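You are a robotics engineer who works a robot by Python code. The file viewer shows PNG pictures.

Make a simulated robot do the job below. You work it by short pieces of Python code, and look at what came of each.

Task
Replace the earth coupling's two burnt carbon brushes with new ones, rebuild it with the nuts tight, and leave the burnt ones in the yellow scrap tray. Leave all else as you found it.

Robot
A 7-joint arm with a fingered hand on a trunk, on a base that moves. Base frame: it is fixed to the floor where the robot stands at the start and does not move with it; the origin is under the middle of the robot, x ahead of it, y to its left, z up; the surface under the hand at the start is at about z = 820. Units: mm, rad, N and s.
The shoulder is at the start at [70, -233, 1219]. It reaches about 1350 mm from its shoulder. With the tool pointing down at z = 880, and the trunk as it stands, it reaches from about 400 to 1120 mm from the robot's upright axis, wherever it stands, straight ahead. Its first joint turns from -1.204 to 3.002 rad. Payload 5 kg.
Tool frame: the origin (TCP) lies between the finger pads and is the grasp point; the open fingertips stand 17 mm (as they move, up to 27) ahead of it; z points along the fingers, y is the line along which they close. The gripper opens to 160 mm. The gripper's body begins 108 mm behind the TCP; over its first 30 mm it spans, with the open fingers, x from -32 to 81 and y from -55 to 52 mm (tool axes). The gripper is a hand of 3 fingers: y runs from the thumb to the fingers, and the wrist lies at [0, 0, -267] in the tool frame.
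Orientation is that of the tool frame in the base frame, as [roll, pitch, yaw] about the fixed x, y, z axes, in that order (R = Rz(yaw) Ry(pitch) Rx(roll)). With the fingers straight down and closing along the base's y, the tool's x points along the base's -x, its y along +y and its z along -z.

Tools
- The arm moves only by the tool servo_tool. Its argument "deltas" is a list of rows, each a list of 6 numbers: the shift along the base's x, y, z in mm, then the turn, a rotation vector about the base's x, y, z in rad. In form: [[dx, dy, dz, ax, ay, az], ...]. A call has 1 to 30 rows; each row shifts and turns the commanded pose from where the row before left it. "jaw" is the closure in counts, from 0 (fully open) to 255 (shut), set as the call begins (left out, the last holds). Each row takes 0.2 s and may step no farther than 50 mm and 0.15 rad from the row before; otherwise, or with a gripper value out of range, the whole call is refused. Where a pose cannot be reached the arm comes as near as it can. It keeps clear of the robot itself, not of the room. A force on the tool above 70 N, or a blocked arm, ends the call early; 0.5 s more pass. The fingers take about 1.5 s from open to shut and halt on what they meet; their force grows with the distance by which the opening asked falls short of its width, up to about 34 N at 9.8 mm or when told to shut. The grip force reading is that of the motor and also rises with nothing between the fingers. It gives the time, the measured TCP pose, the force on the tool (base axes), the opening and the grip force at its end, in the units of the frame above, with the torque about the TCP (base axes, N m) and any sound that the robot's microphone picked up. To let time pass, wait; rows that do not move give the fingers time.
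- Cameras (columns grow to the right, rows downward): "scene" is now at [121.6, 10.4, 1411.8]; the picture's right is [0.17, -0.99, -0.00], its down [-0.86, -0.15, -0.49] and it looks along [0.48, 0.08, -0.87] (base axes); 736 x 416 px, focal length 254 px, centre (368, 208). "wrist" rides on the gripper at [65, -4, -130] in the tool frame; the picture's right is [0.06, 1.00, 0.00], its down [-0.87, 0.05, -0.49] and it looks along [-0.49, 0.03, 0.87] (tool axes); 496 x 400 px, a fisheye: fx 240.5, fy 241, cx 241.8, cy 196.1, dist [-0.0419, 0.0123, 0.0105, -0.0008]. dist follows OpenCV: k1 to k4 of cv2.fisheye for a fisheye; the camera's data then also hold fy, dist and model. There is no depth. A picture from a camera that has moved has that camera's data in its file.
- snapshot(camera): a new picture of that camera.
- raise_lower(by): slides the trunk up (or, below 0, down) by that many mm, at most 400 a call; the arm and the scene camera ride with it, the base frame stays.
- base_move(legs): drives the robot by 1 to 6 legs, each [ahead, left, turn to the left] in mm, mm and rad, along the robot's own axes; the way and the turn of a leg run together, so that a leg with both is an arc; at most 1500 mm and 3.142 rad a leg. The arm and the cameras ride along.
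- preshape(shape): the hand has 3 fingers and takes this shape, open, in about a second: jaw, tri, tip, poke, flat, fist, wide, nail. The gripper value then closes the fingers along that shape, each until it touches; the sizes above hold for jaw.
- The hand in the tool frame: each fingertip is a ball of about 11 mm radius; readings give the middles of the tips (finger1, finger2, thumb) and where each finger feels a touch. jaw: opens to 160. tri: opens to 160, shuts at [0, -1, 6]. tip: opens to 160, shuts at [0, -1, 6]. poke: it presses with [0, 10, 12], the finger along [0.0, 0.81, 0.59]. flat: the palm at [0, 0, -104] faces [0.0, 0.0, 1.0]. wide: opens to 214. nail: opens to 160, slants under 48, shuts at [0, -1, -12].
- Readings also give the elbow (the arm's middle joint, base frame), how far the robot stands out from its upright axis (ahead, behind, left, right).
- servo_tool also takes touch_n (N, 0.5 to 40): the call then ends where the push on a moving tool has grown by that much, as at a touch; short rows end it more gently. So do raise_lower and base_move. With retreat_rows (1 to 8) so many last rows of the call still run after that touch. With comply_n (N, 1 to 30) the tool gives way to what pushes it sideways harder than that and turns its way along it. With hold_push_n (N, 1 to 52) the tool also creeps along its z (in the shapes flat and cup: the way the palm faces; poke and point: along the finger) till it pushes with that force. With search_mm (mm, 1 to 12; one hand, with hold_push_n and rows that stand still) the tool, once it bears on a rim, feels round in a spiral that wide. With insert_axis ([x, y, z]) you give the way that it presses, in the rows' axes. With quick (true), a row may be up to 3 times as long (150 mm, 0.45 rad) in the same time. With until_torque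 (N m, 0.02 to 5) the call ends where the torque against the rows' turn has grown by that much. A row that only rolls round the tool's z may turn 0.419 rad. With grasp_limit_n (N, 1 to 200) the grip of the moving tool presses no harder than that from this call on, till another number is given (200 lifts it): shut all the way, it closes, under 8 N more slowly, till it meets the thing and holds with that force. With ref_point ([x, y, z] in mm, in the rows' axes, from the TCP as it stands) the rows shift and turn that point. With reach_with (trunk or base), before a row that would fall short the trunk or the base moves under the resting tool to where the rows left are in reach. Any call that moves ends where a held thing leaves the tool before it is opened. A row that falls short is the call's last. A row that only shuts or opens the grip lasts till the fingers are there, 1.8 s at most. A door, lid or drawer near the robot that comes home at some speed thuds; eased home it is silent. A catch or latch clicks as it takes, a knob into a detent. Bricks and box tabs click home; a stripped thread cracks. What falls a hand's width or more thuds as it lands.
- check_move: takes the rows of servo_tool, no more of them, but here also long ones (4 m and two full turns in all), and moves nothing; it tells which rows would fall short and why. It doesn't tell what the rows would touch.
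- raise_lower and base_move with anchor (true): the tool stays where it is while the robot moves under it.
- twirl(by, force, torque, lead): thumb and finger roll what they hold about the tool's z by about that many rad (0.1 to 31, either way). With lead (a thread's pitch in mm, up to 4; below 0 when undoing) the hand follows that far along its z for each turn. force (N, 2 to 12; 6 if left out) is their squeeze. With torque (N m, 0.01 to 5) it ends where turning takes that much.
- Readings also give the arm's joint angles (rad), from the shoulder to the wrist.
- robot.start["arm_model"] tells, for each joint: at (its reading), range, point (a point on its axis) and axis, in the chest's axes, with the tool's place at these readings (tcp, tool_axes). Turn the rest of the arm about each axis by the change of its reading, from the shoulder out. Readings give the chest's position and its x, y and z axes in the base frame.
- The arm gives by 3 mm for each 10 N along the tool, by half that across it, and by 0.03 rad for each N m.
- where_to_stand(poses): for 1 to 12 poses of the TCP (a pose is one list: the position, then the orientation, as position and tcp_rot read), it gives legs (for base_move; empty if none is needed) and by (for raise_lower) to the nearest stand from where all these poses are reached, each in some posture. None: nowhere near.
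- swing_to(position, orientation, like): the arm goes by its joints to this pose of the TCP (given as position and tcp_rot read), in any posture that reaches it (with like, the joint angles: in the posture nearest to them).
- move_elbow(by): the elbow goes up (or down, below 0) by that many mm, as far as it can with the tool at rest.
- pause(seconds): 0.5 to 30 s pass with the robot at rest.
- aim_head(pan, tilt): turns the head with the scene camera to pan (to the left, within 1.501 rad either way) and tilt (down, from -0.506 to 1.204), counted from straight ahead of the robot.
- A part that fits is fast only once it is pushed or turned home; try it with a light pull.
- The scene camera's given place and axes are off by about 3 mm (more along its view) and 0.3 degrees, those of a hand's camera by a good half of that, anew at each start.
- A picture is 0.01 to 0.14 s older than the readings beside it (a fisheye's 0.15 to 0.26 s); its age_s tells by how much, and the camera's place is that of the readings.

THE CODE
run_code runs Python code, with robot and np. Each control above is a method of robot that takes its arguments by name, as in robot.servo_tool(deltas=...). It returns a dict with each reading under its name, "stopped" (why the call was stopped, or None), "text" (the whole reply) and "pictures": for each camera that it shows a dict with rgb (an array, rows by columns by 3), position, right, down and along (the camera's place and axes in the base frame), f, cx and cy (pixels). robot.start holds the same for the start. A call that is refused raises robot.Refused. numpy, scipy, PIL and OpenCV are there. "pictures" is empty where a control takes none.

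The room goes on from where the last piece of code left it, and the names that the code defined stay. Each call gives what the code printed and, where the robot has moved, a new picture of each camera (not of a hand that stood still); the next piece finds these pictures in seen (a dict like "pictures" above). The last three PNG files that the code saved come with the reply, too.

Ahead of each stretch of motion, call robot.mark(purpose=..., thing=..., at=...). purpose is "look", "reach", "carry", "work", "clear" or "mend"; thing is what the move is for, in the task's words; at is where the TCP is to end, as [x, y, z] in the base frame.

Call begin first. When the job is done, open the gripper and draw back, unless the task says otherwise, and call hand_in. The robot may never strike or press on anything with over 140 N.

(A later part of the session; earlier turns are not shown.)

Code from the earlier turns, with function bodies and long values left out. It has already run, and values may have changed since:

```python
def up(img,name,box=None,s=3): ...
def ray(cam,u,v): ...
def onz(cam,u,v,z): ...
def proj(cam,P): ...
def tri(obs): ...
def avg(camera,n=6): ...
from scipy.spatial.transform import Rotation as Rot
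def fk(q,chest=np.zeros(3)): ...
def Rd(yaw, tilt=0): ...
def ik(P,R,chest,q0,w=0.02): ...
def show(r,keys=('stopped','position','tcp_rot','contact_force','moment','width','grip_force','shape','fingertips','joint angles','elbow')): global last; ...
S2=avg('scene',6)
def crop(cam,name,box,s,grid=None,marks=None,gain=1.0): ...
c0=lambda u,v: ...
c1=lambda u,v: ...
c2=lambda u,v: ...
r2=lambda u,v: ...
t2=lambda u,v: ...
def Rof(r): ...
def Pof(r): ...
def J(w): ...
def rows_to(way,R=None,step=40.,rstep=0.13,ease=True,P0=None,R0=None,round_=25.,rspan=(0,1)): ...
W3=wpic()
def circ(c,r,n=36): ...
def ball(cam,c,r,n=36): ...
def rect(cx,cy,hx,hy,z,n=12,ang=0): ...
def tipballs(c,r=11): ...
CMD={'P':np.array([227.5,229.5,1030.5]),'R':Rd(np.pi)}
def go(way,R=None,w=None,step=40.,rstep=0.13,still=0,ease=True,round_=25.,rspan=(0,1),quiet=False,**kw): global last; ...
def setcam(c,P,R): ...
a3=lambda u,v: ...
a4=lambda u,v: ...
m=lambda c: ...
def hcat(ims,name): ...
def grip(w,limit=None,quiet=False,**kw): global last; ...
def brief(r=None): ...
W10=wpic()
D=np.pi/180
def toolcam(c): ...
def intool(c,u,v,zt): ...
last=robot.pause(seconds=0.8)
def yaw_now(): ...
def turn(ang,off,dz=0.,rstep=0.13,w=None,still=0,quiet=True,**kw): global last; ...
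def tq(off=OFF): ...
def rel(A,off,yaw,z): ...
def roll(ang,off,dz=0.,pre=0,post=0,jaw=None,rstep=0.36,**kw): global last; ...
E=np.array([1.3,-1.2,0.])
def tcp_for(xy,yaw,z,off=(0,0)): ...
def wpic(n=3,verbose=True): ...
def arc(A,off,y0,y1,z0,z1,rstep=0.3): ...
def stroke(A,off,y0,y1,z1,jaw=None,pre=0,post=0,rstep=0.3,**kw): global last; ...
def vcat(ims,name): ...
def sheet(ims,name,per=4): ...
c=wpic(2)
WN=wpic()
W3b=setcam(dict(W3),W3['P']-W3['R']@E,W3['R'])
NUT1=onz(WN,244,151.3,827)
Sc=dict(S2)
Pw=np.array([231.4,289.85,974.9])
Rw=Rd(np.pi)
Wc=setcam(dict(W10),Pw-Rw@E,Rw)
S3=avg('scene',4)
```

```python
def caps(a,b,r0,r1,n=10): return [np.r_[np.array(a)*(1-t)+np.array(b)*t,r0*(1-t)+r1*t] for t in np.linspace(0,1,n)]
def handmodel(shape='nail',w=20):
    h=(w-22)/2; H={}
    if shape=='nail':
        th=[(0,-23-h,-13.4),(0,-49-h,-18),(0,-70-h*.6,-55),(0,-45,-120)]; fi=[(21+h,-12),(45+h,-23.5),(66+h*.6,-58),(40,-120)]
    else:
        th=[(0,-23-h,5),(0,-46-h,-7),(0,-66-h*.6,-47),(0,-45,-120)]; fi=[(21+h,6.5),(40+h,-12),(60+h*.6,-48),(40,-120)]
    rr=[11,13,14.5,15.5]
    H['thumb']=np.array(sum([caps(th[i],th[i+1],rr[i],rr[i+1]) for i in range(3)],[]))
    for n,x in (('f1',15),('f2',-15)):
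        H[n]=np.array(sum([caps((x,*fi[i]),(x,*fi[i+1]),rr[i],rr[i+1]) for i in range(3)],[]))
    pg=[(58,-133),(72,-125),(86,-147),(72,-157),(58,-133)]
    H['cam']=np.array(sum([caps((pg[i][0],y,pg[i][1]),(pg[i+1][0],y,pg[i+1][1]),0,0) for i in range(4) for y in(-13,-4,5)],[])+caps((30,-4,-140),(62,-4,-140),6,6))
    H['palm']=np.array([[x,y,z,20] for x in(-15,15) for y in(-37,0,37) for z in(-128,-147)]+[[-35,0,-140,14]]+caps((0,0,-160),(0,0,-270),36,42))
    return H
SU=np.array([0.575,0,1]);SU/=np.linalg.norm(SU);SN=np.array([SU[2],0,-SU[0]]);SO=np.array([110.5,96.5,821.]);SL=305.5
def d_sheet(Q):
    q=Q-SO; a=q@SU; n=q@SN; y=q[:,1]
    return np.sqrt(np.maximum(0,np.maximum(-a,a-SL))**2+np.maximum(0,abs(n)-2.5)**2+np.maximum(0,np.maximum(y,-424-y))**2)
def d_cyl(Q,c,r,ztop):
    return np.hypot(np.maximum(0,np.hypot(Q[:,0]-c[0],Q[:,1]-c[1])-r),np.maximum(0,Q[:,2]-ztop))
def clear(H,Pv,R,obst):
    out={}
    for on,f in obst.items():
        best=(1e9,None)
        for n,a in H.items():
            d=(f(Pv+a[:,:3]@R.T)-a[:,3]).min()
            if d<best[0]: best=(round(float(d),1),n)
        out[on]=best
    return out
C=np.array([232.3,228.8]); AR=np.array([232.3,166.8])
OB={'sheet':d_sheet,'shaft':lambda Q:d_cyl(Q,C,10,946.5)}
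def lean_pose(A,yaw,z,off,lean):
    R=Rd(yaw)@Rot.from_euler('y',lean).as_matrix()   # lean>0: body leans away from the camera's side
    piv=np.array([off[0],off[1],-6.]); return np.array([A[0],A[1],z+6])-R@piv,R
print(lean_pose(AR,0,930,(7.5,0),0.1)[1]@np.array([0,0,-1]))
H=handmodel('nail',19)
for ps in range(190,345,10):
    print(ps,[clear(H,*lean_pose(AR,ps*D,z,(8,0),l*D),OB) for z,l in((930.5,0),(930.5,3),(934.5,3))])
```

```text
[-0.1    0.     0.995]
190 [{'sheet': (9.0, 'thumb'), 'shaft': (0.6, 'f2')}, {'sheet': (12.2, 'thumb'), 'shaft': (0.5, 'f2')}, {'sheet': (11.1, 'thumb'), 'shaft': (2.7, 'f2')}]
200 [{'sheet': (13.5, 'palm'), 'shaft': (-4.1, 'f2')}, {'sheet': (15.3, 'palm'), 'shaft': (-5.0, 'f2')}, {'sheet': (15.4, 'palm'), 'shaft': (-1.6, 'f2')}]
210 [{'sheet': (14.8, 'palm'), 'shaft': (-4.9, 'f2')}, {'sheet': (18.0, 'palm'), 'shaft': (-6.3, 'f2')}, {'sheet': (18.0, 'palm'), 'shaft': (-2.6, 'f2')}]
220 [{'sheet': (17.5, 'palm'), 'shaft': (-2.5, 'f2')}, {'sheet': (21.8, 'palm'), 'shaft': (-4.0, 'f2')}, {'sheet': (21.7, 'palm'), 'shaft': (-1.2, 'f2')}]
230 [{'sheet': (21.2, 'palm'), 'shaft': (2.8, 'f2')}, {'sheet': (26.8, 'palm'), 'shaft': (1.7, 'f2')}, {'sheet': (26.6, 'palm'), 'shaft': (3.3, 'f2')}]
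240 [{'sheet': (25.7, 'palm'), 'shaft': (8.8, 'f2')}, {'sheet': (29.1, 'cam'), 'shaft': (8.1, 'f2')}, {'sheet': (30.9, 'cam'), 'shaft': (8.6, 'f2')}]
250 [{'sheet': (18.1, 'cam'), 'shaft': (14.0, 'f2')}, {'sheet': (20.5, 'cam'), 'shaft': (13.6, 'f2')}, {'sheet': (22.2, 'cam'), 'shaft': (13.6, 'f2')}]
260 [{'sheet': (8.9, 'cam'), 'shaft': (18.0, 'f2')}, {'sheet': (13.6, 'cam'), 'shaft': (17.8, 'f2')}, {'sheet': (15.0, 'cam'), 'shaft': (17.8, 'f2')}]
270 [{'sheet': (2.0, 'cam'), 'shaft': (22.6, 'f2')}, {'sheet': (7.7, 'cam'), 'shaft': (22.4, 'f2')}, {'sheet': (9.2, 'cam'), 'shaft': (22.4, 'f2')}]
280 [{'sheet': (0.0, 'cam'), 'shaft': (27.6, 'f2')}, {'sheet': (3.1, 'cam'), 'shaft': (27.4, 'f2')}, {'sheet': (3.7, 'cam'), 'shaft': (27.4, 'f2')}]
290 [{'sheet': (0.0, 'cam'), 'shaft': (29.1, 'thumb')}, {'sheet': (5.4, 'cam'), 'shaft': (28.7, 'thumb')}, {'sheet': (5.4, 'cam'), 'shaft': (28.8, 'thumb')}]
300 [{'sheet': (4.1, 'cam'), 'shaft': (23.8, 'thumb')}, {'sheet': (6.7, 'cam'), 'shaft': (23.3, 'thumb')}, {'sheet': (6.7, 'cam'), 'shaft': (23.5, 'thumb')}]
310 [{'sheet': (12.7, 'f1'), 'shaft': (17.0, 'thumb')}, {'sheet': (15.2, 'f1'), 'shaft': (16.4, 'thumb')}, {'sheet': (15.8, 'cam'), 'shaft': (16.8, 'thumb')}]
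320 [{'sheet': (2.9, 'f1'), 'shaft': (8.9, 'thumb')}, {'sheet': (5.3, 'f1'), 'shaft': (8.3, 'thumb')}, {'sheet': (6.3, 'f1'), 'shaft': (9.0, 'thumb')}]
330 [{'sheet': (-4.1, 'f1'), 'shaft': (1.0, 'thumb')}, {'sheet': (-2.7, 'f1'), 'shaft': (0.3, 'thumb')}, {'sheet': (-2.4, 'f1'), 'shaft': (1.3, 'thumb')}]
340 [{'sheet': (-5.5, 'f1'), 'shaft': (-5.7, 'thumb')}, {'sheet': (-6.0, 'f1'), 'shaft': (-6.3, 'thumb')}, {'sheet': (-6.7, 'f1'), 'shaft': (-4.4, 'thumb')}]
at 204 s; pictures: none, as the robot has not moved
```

```python
def npose(A,yaw,z,off,lean=0.):
    Pv,R=lean_pose(A,yaw,z,off,lean); return Pv+R@E,R
print(npose(AR,240*D,930,(7.5,0))[0],tcp_for(AR,240*D,930,(7.5,0)))
def follow(poses,pre=0,post=0,jaw=None,**kw):
    global last
    rows=[[0.]*6]*pre; P,R=CMD['P'].copy(),CMD['R'].copy(); big=False
    for Pi,Ri in poses:
        rv=Rot.from_matrix(Ri@R.T).as_rotvec(); big|=np.linalg.norm(rv)>0.149
        rows.append([float(x) for x in np.r_[Pi-P,rv]]); P,R=Pi,Ri
    rows+=[[0.]*6]*post
    if big: kw['quick']=True
    if jaw is not None: kw['jaw']=int(jaw)
    r=robot.servo_tool(deltas=rows,**kw); last=r
    if r['stopped']: CMD['P'],CMD['R']=Pof(r),Rof(r)
    else: CMD['P'],CMD['R']=P.copy(),R.copy()
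    return r
def rebase(c,g=0.6): CMD['P']=CMD['P']+g*(c['Pm']-CMD['P'])
CMD['P']=np.array([189.3,436.9,870.3])
OFF=(8.2,-0.5)
P,R=npose(AR,240*D,945,OFF)
robot.mark(purpose="reach",thing="right nut",at=list(npose(AR,240*D,930,OFF)[0]))
go([[195,420,975],[P[0],P[1]+10,975],P+[0,0,12],P],R,w=18,step=40,round_=40,quiet=True); brief()
W30=wpic(); crop(W30,'a.png',(170,110,320,240),10,10,[[*AR,937.2]]+tipballs(W30),gain=1.2)
S3=avg('scene',3); crop(S3,'b.png',(400,70,540,200),9,10)
```

```text
[236.439 171.569 930.   ] [236.439 171.569 930.   ]
t 206.3 P [235.1, 172.8, 945.5] rot [3.134, -0.001, -2.092] F [0.2, 0.3, -0.5] M [0.03, 0.03, 0.01] w 17.4 g 0.0 []
TCP meas [234.9 172.8 945.7] cmd [236.4 172.4 945. ]
at 206 s; pictures: scene, wrist, a.png, b.png
```

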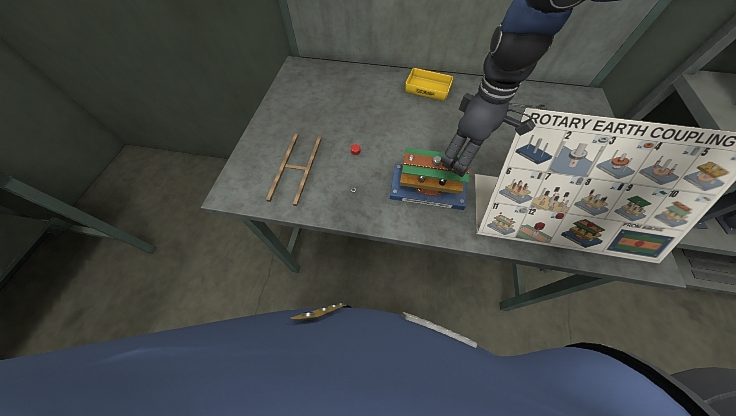

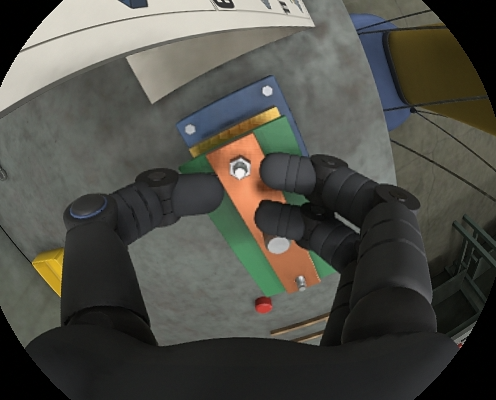

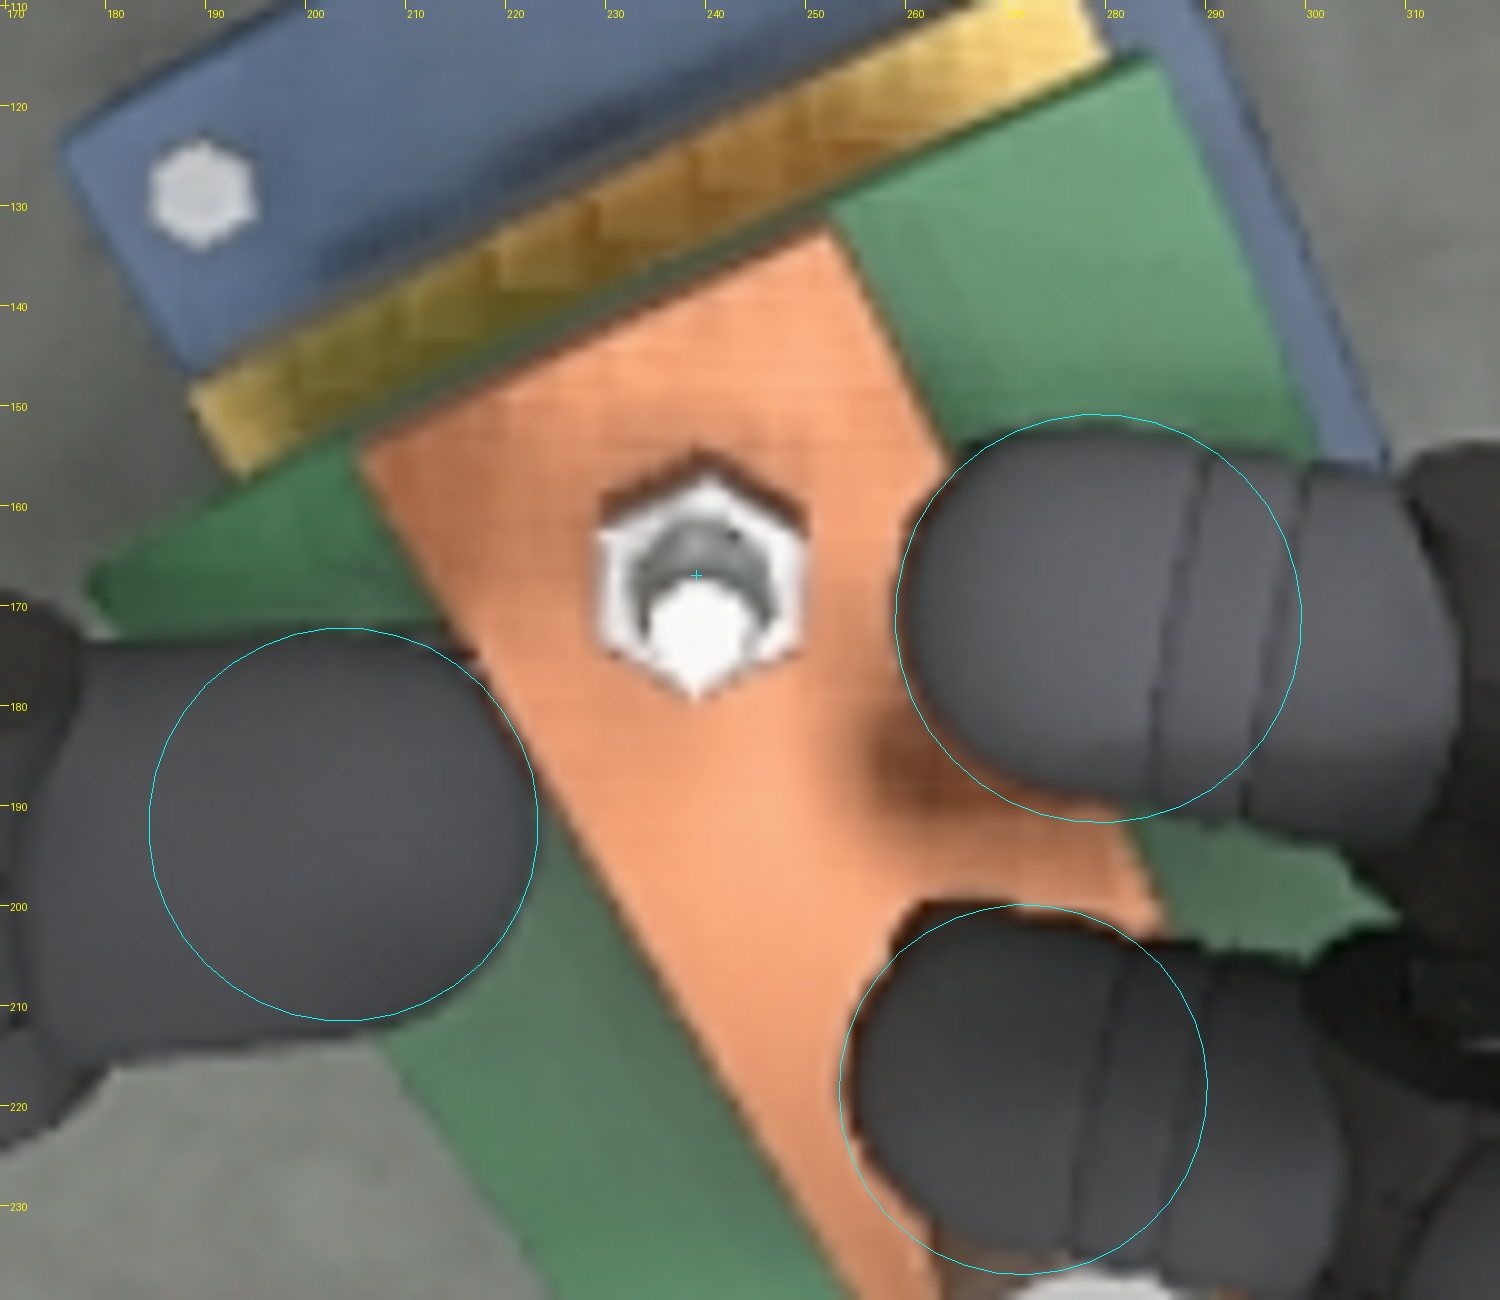

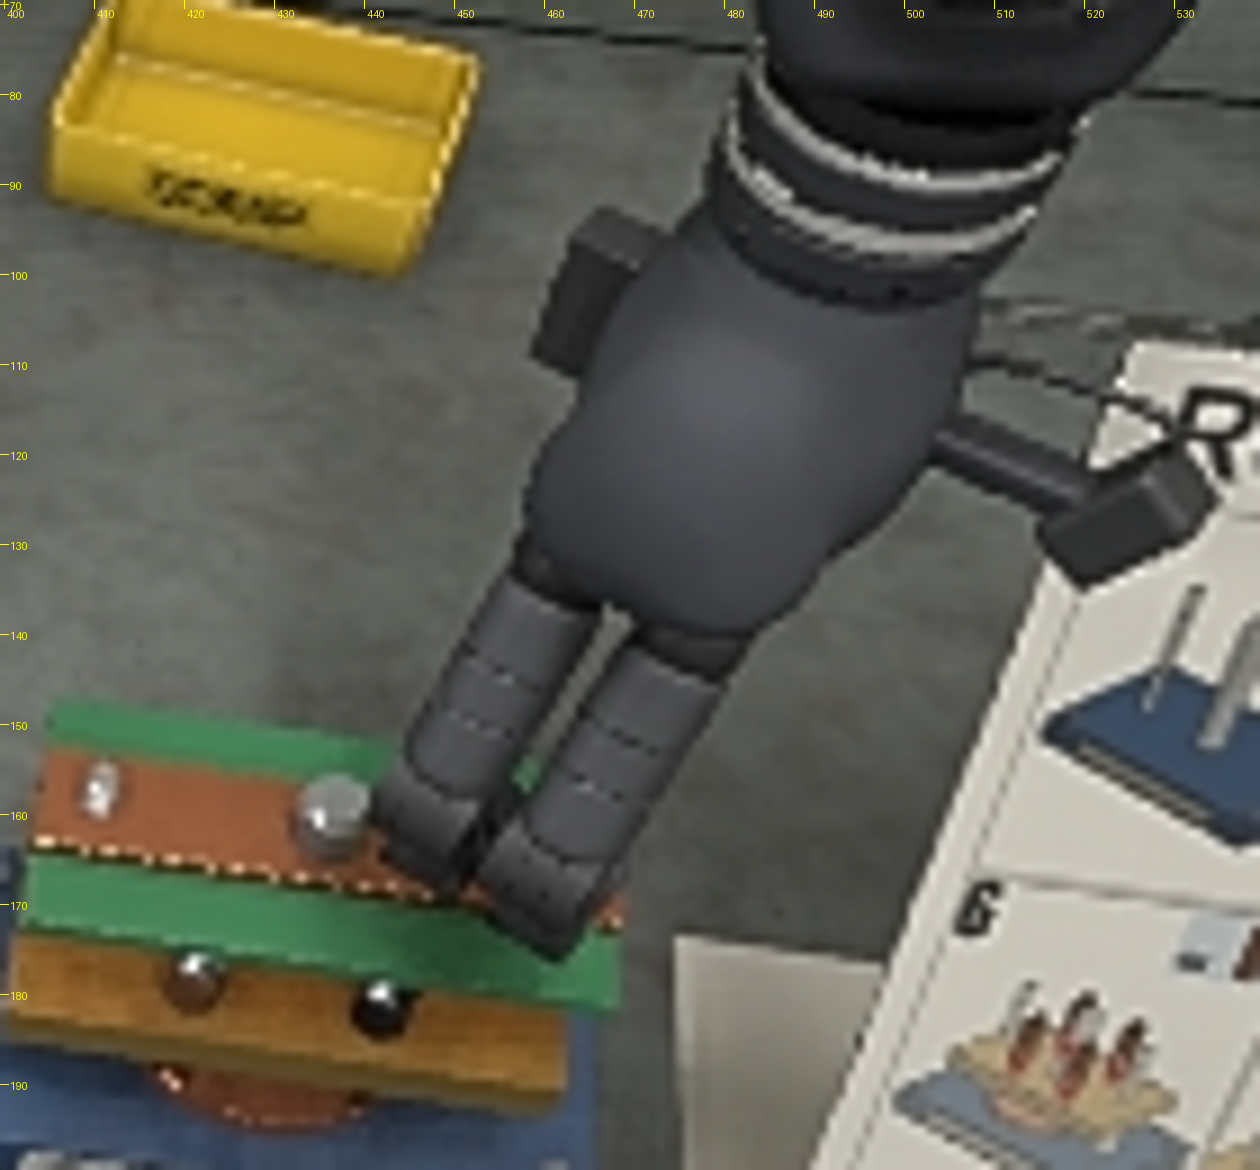

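```python
AR=onz(W30,239.7,168.3,937.2)[:2]; print(AR)
rebase(W30,0.8)
P,R=npose(AR,240*D,930,OFF)
go([[P[0],P[1],934]],step=6,quiet=True)
go([[P[0],P[1],926]],step=1.0,ease=False,touch_n=1.5,quiet=True); brief()
c=wpic(2); CMD['P']=np.array([P[0],P[1],c['Pm'][2]]); CMD['R']=R; zbar=c['Pm'][2]
i1=crop(c,None,(205,145,285,215),11,10,[c['P']+c['R']@[OFF[0],OFF[1],-7.5]],gain=1.3)
def leanf(y): return 4.5*D*np.clip((y/D-240)/25,0,1)
def nut_arc(A,y0,y1,z0,z1,off,rstep,hop=0.,lf=leanf):
    n=max(1,int(np.ceil(abs(y1-y0)/rstep-1e-9))); out=[]
    for i in range(1,n+1):
        t=i/n; y=y0+(y1-y0)*t; out.append(npose(A,y,z0+(z1-z0)*t+hop*min(1,3*t,3*(1-t)),off,lf(y)))
    return out
robot.mark(purpose="work",thing="right nut (undo by wrist strokes)",at=list(P))
grip(0,200,quiet=True); go([],still=2,quiet=True); brief()
for y0,y1 in ((240,255),(255,268)):
    follow(nut_arc(AR,y0*D,y1*D,zbar,zbar+0.3,OFF,0.07),post=1); brief(); print('  torque',tq((7,1)))
c=wpic(2); i2=crop(c,None,(205,145,285,215),11,10,gain=1.5); hcat([i1,i2],'a.png')
S3=avg('scene',3); crop(S3,'b.png',(440,70,560,170),10,10)
```

```text
[232.397 167.708]
t 208.6 P [236.3, 173.3, 930.7] rot [3.136, -0.001, -2.091] F [0.1, 0.7, 0.4] M [0.02, 0.02, 0.03] w 17.4 g 0.1 ['touch: [[9.8, 12.8, -1.1], [-15.2, 19.5, -0.7], -]', "stopped in row 5: the force on the tool changed by as much as was asked; the commanded pose now lies on the row's line, as far along as the tool got"]
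TCP meas [236.  173.1 929.6] cmd [236.3 173.3 930.7]
t 210.6 P [236.2, 173.1, 931.1] rot [3.136, -0.005, -2.092] F [0.9, -0.3, 2.1] M [0.04, 0.02, 0.0] w 3.5 g 11.6 ['mean force: [-0.42, -0.27, 1.97]', 'touch: [[10.5, 6.8, -3.3], -, [5.2, -5.4, -4.2]]']
t 212.1 P [235.5, 173.8, 930.8] rot [3.137, -0.048, -1.833] F [-0.1, -0.2, 4.6] M [-0.03, 0.05, -0.11] w 0.0 g 23.4 ['touch: [[10.7, 8.3, -1.7], -, [2.7, -5.0, -2.1]]']
  torque -0.11
t 213.6 P [234.3, 175.0, 932.0] rot [-3.141, -0.076, -1.608] F [2.0, 1.2, 3.1] M [-0.03, 0.0, -0.05] w 0.0 g 34.3 ['touch: [[9.7, 8.9, -0.8], -, [1.0, -4.9, -2.8]]']
  torque -0.062
TCP meas [234.3 174.2 931.9] cmd [233.3 174.1 929.3]
at 214 s; pictures: scene, wrist, a.png, b.png
```

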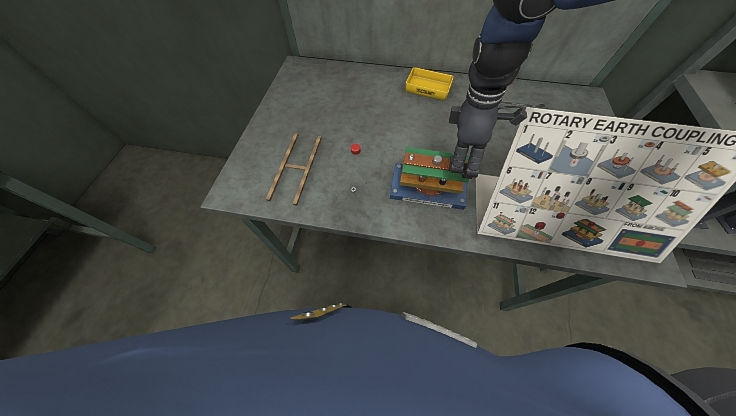

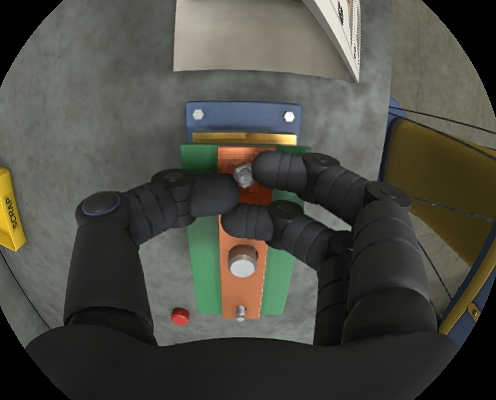

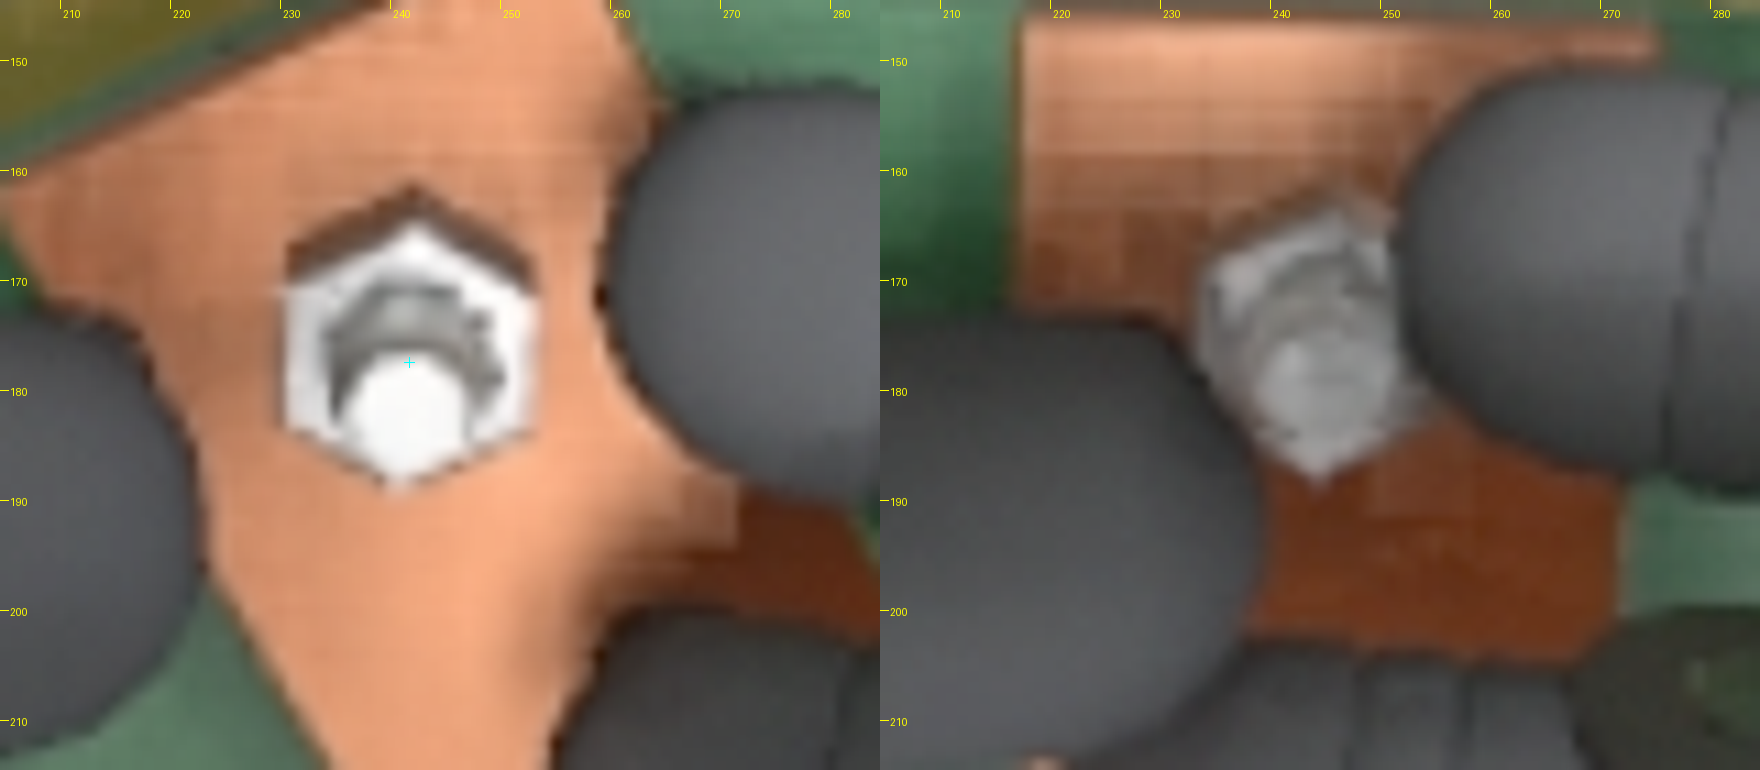

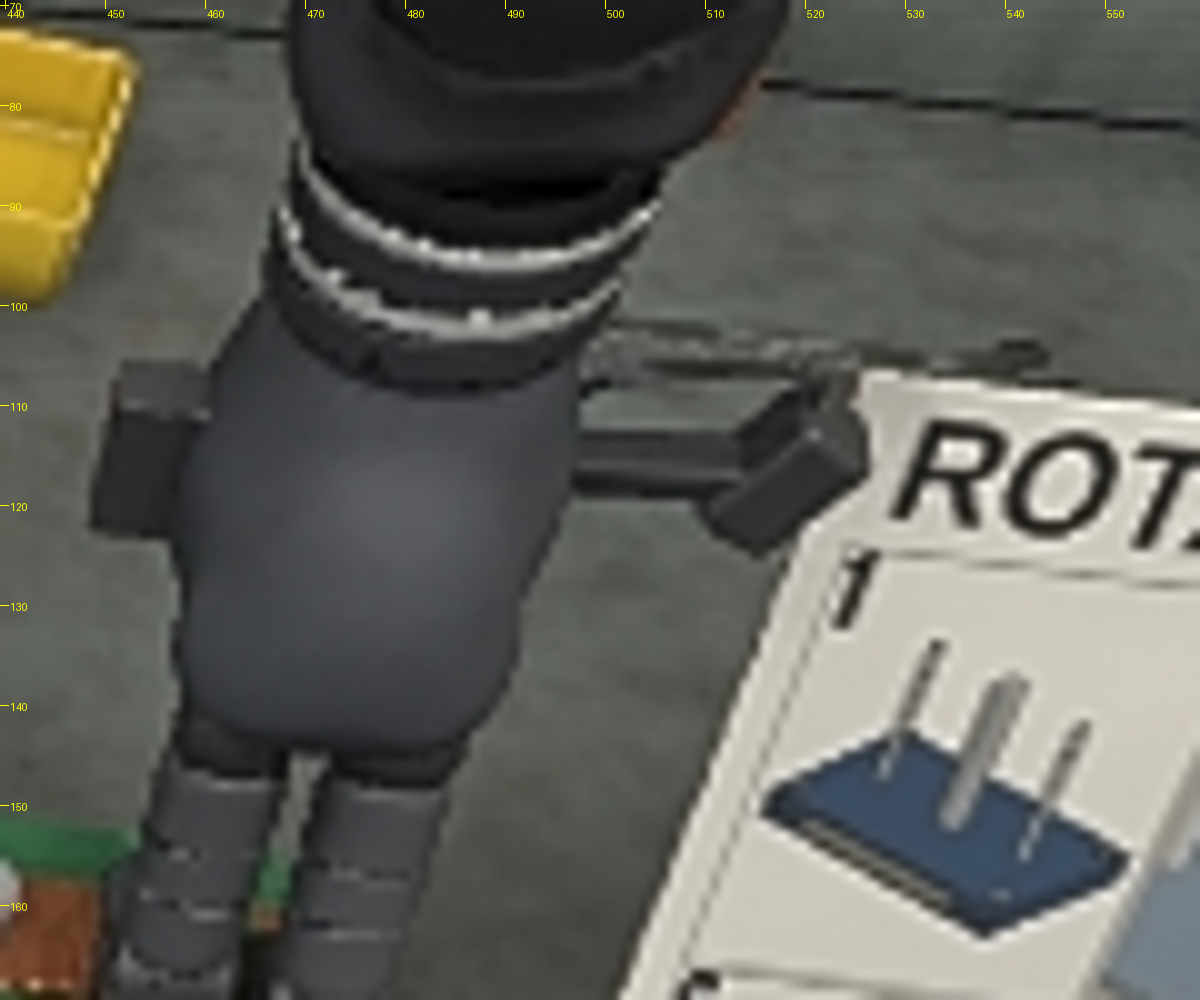

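```python
ims=[]
for y0,y1 in ((268,282),(282,296),(296,308),(308,317)):
    follow(nut_arc(AR,y0*D,y1*D,zbar+0.3,zbar+0.3,OFF,0.085),post=1); brief(); print('  torque',tq((7,1)))
    S3=avg('scene',2); ims.append(crop(S3,None,(450,85,540,175),5,10))
    if np.hypot(*last['moment'][:2])>0.25 or last['stopped']: print('moment!'); break
sheet(ims,'b.png')
c=wpic(2); crop(c,'a.png',(205,145,285,215),11,10,gain=1.5)
```

```text
t 214.6 P [232.9, 174.9, 931.4] rot [3.141, -0.077, -1.366] F [2.1, 0.2, 5.4] M [-0.02, 0.01, -0.03] w 0.0 g 33.6 ['touch: [[10.2, 9.5, -1.1], -, [1.3, -5.2, -3.0]]']
  torque -0.045
t 215.6 P [231.4, 175.4, 931.2] rot [3.141, -0.077, -1.118] F [1.0, 2.4, 4.1] M [-0.05, 0.05, -0.05] w 0.0 g 34.0 ['touch: [[9.9, 8.3, -0.8], -, [1.6, -4.3, -3.9]]']
  torque -0.062
t 216.5 P [229.3, 174.8, 931.0] rot [3.14, -0.078, -0.909] F [0.3, 6.0, 5.1] M [-0.04, -0.02, -0.03] w 0.0 g 34.2 ['touch: [[9.8, 9.2, -0.2], -, [2.2, -5.4, -3.5]]']
  torque -0.053
t 217.2 P [227.9, 173.8, 931.4] rot [-3.141, -0.073, -0.746] F [-2.1, 6.4, 2.2] M [0.0, 0.01, -0.06] w 0.0 g 34.2 ['touch: [[9.7, 8.3, -1.3], -, [1.2, -5.3, -3.1]]']
  torque -0.077
TCP meas [228.6 173.2 931.2] cmd [228.2 172.6 929.3]
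at 217 s; pictures: scene, wrist, b.png, a.png
```

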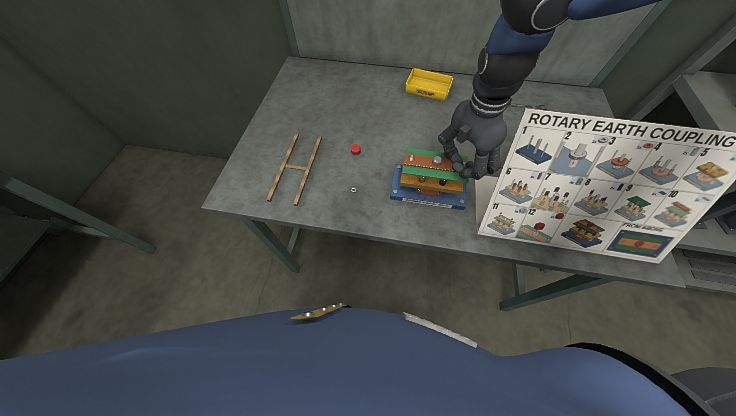

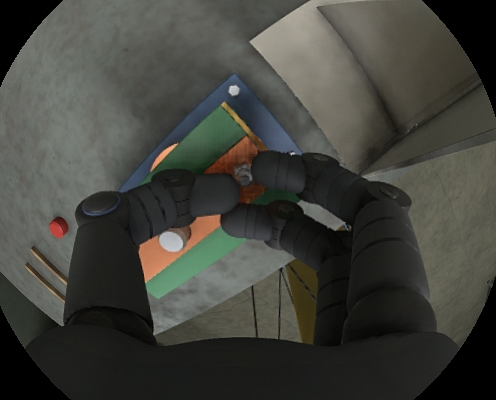

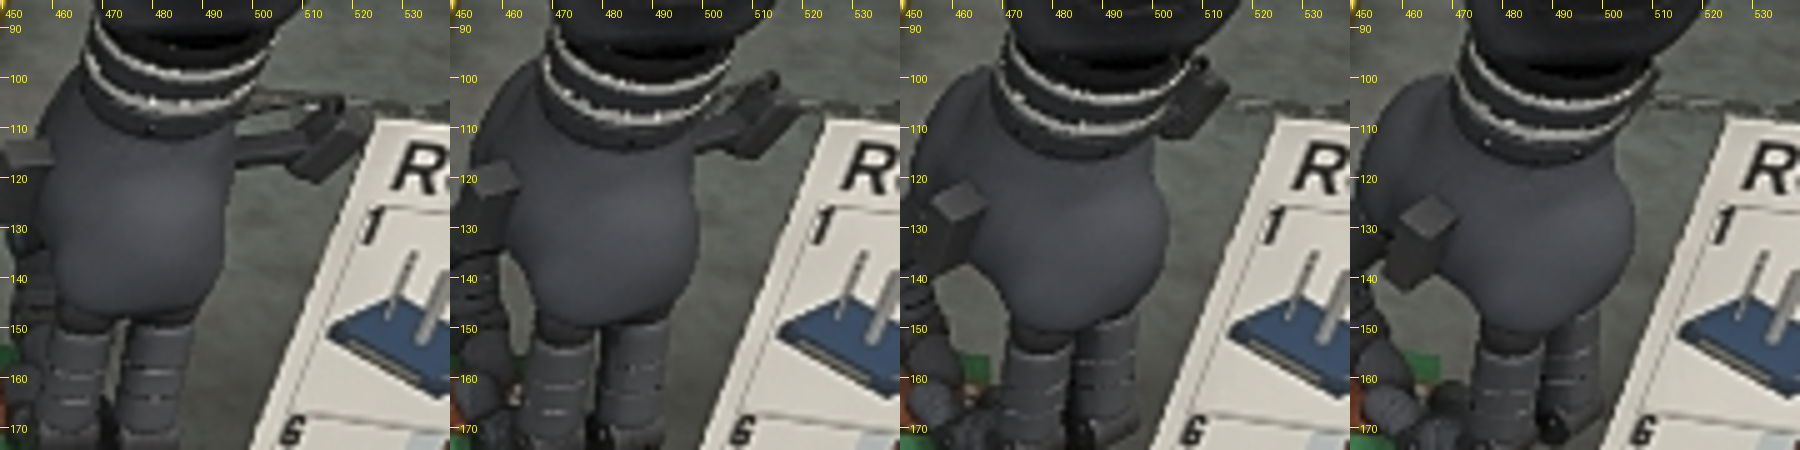

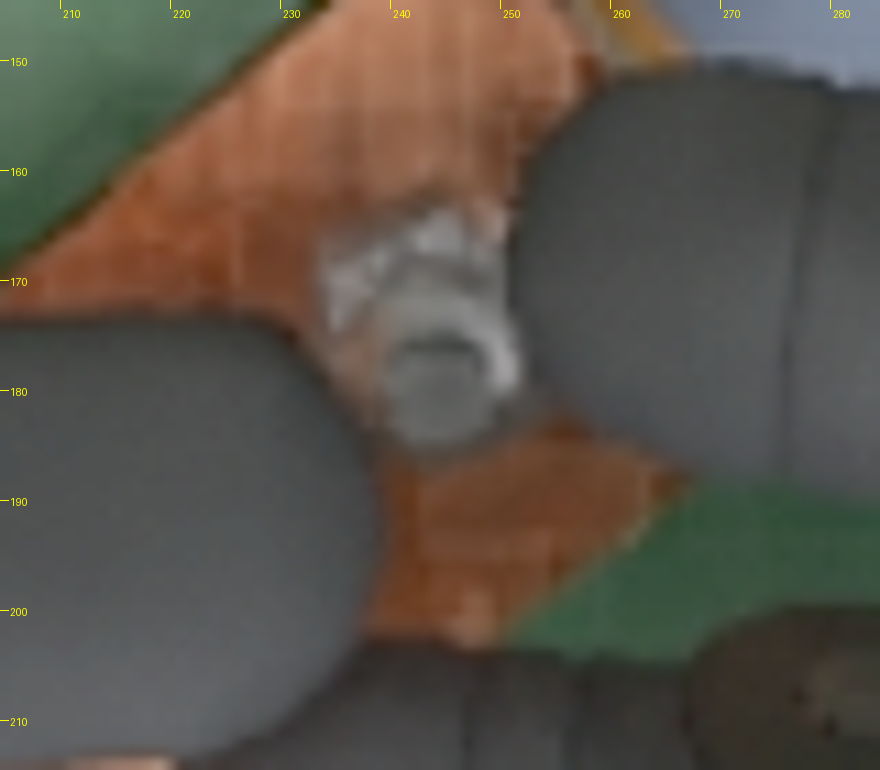

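```python
def leanf(y): return 5.5*D*np.clip((y/D-238)/27,0,1)
def nut_cycle(A,yfrom,ystart,yend,z0,z1,off,limit,lf=leanf,ims=None,pre=5,wopen=18,post=0):
    """open, swing back from yfrom to ystart, shut, turn to yend"""
    follow(nut_arc(A,yfrom*D,ystart*D,z0+0.4,z0,off,0.3,hop=1.5,lf=lf),pre=3,jaw=J(wopen)); f0=last['contact_force']
    if last['stopped']: brief(); return False
    c=wpic(1,False)
    if np.linalg.norm(f0)<2.0:
        tgt=CMD['P'].copy(); rebase(c,0.5); 
    if ims is not None: ims.append(crop(c,None,(218,152,268,202),9,10,[c['P']+c['R']@[off[0],off[1],-8]],gain=1.2))
    first=[npose(A,ystart*D,z0,off,lf(ystart*D))]
    follow(first*pre+nut_arc(A,ystart*D,yend*D,z0,z1,off,0.3,lf=lf),jaw=255,grasp_limit_n=limit,post=post)
    print('open z %.1f'%c['Pm'][2],f0,end=' | '); brief()
    return not last['stopped']
ims=[]; zR=930.7; nR=1; OFF=(8.0,-0.3)
for k in range(8):
    z1=zR+(0.3 if nR>4 else 0.)
    if not nut_cycle(AR,317,232,317,zR,z1,OFF,22 if nR<4 else 14,ims=ims): break
    zR=z1; nR+=1
    if np.hypot(*last['moment'][:2])>0.3: print('moment!'); break
sheet(ims,'a.png')
```

```text
open z 931.1 [-0.6, 0.4, 0.6] | t 224.3 P [229.1, 174.0, 930.9] rot [-3.14, -0.095, -0.75] F [-0.3, 1.5, 3.6] M [0.0, 0.03, -0.02] w 0.2 g 22.3 ['touch: [[9.5, 8.6, 0.0], -, [5.7, -4.8, -3.5]]']
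open z 931.4 [0.8, -0.4, 0.3] | t 229.9 P [230.4, 174.1, 931.3] rot [-3.139, -0.093, -0.753] F [3.1, 4.2, 5.3] M [-0.04, -0.01, 0.01] w 0.2 g 21.8 ['touch: [[8.5, 7.8, 0.2], -, [4.2, -5.1, -2.9]]']
open z 931.4 [-30.2, -12.5, 5.6] | t 234.5 P [233.7, 169.2, 932.1] rot [3.12, -0.001, -2.198] F [-0.1, -3.9, 3.0] M [0.05, 0.1, 0.5] w 24.7 g 22.1 ['touch: [-, [-21.1, 34.8, 4.0], [-0.7, -5.9, -3.6]]', 'stopped in row 1: the held thing left the tool; the commanded pose is now the measured one']
at 235 s; pictures: scene, wrist, a.png
```

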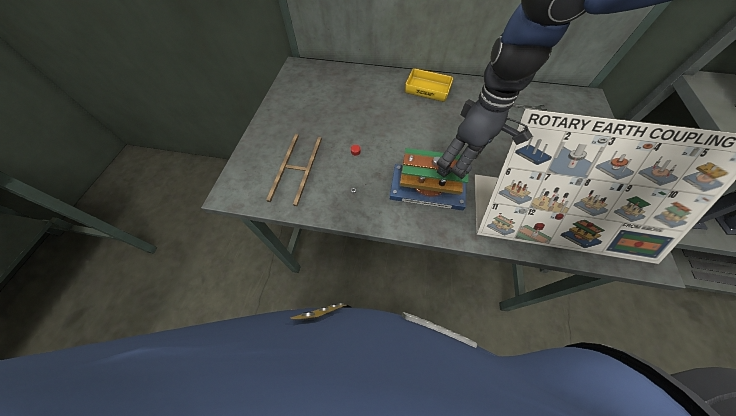

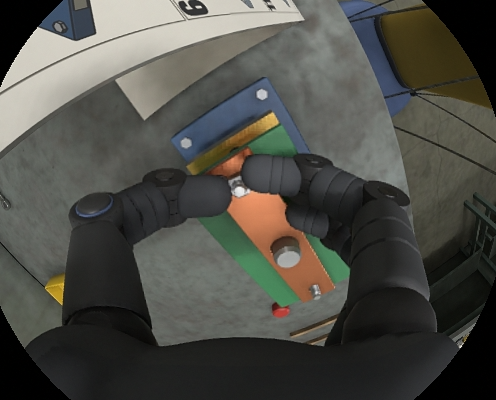

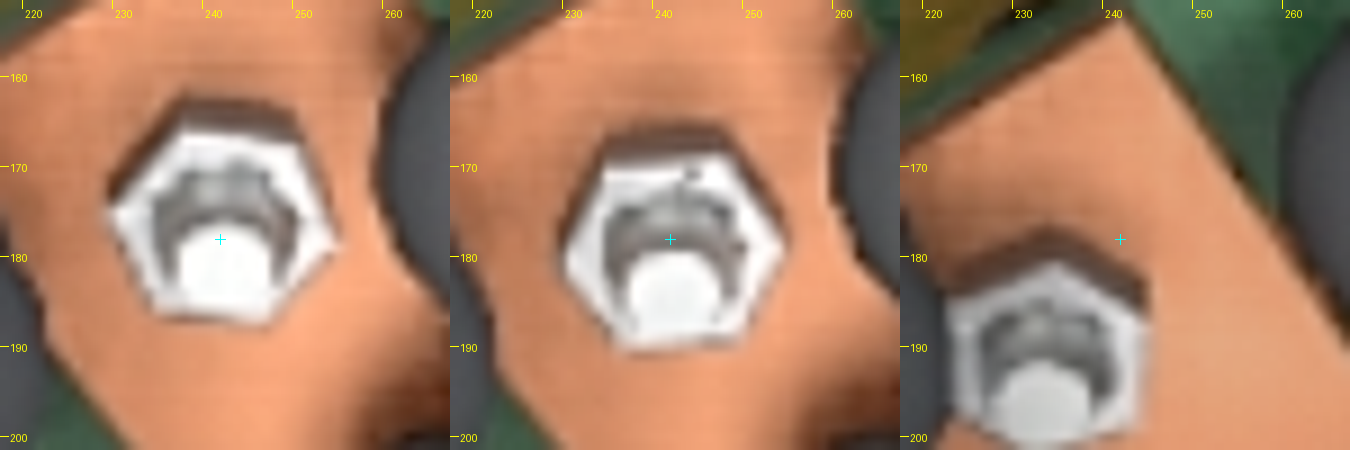

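```python
print(last['fingertips'])
robot.mark(purpose="mend",thing="right nut (free the finger caught on the bar)",at=[236,172,938])
grip(68,200,quiet=True); brief(); print(last['fingertips'])
CMD['P'],CMD['R']=Pof(last),Rof(last)
P,R=npose(AR,232*D,937,OFF)
go([CMD['P']+[0,0,4],P],R,step=3,round_=2,touch_n=8,quiet=True); brief()
c=wpic(2); crop(c,'a.png',(140,60,360,320),5,10,[rect(*C,17,78,931),rect(*C,40,78,926),[*AR,938]],gain=1.2)
```

```text
[[15.0, 8.7, -16.4], [-14.5, 38.0, -6.0], [0.4, -15.8, -14.8]]
t 237.2 P [232.0, 168.7, 938.5] rot [3.101, -0.002, -2.206] F [-0.4, 0.1, 17.4] M [0.32, 0.68, -0.03] w 78.6 g 4.8 ['mean force: [1.76, -2.5, 15.05]', 'touch: [[8.9, 41.9, 12.7], [-19.0, 62.7, 13.2], [-8.4, -41.2, 6.9]]']
[[15.2, 42.9, 1.1], [-14.8, 67.6, 6.4], [0.8, -46.8, 1.4]]
t 238.6 P [232.9, 169.5, 940.4] rot [3.112, -0.004, -2.228] F [-1.5, -2.3, 4.9] M [0.24, 0.23, -0.09] w 74.7 g 15.0 ['touch: [-, [-16.2, 61.0, 14.8], [-6.9, -36.4, 12.9]]', "stopped in row 4: the force on the tool changed by as much as was asked; the commanded pose now lies on the row's line, as far along as the tool got"]
TCP meas [231.7 169.2 940.1] cmd [232.9 169.5 940.4]
at 239 s; pictures: scene, wrist, a.png
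```

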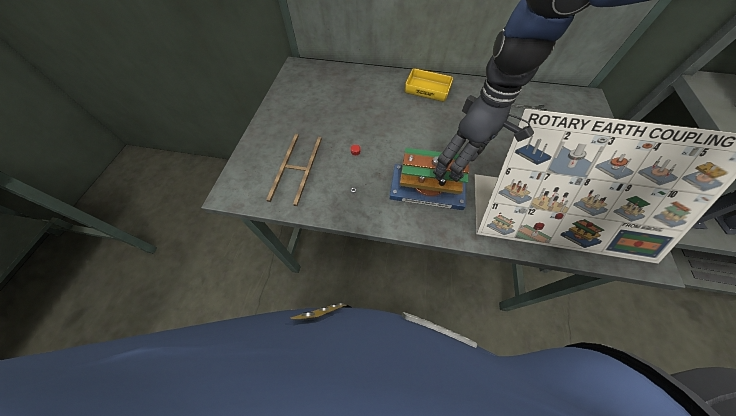

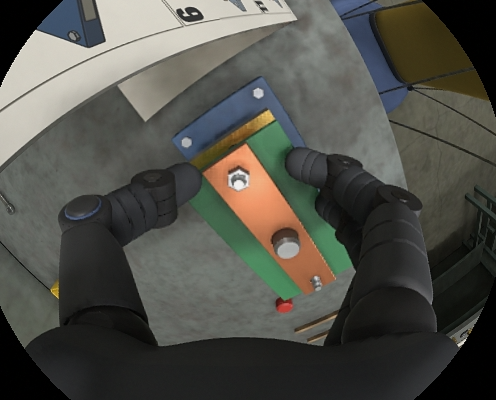

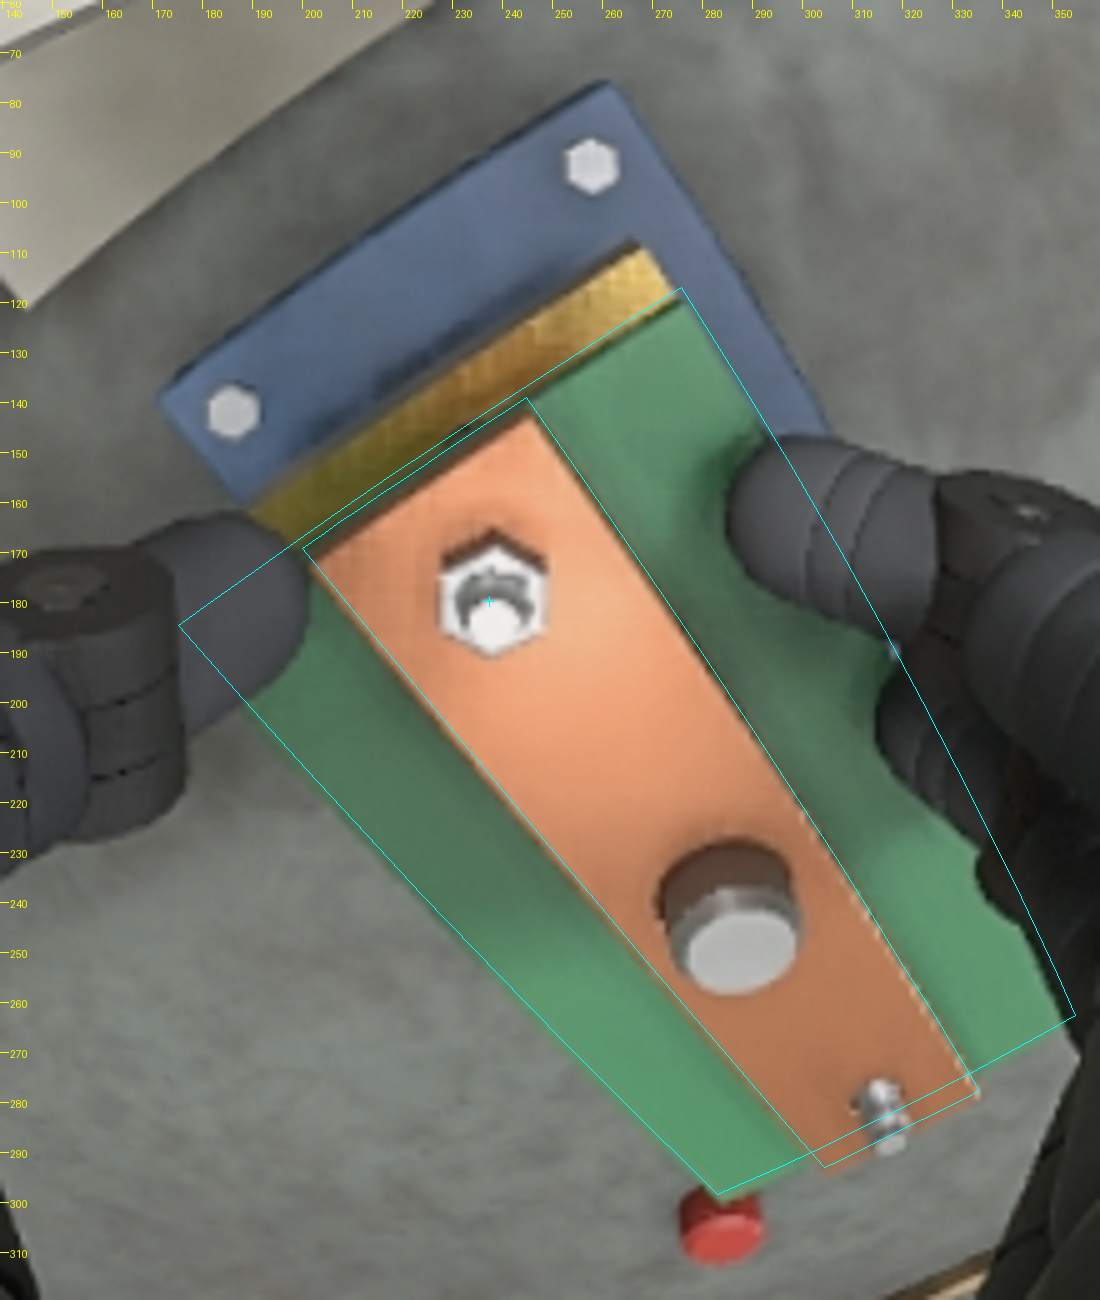

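```python
CMD['P']=np.array([232.3,169.4,939.5]); CMD['R']=Rd(232*D)
P,R=npose(AR,233*D,958,OFF)
go([CMD['P']+[0,0,12],P],R,step=6,round_=4,quiet=True); brief(); print(last['fingertips'])
grip(18,200,quiet=True); brief(); print(last['fingertips'])
c=wpic(2); crop(c,'a.png',(140,60,360,320),5,10,[rect(*C,17,78,931),rect(*C,40,78,926),[*AR,938]],gain=1.2)
```

```text
t 239.5 P [229.3, 170.5, 941.5] rot [3.105, -0.003, -2.221] F [-4.0, 1.9, 2.0] M [0.14, 0.15, 0.18] w 60.3 g 21.7 ['touch: [-, [-19.5, 60.1, 18.0], -]', 'stopped in row 2: the held thing left the tool; the commanded pose is now the measured one']
[[15.5, 27.2, -6.6], [-14.8, 58.7, 7.0], [-0.8, -25.5, -8.7]]
t 242.1 P [225.5, 171.2, 939.7] rot [3.105, -0.008, -2.197] F [-16.8, 0.8, -2.5] M [-0.08, 0.13, 0.79] w 20.4 g 12.0 ['mean force: [-11.38, 2.08, 0.34]', 'touch: [-, [-20.7, 55.5, 14.8], -]']
[[15.6, -1.2, -15.4], [-14.9, 54.2, 2.9], [0.1, -12.3, -16.8]]
TCP meas [226.  170.5 938.7] cmd [229.3 170.5 941.5]
at 242 s; pictures: scene, wrist, a.png
```

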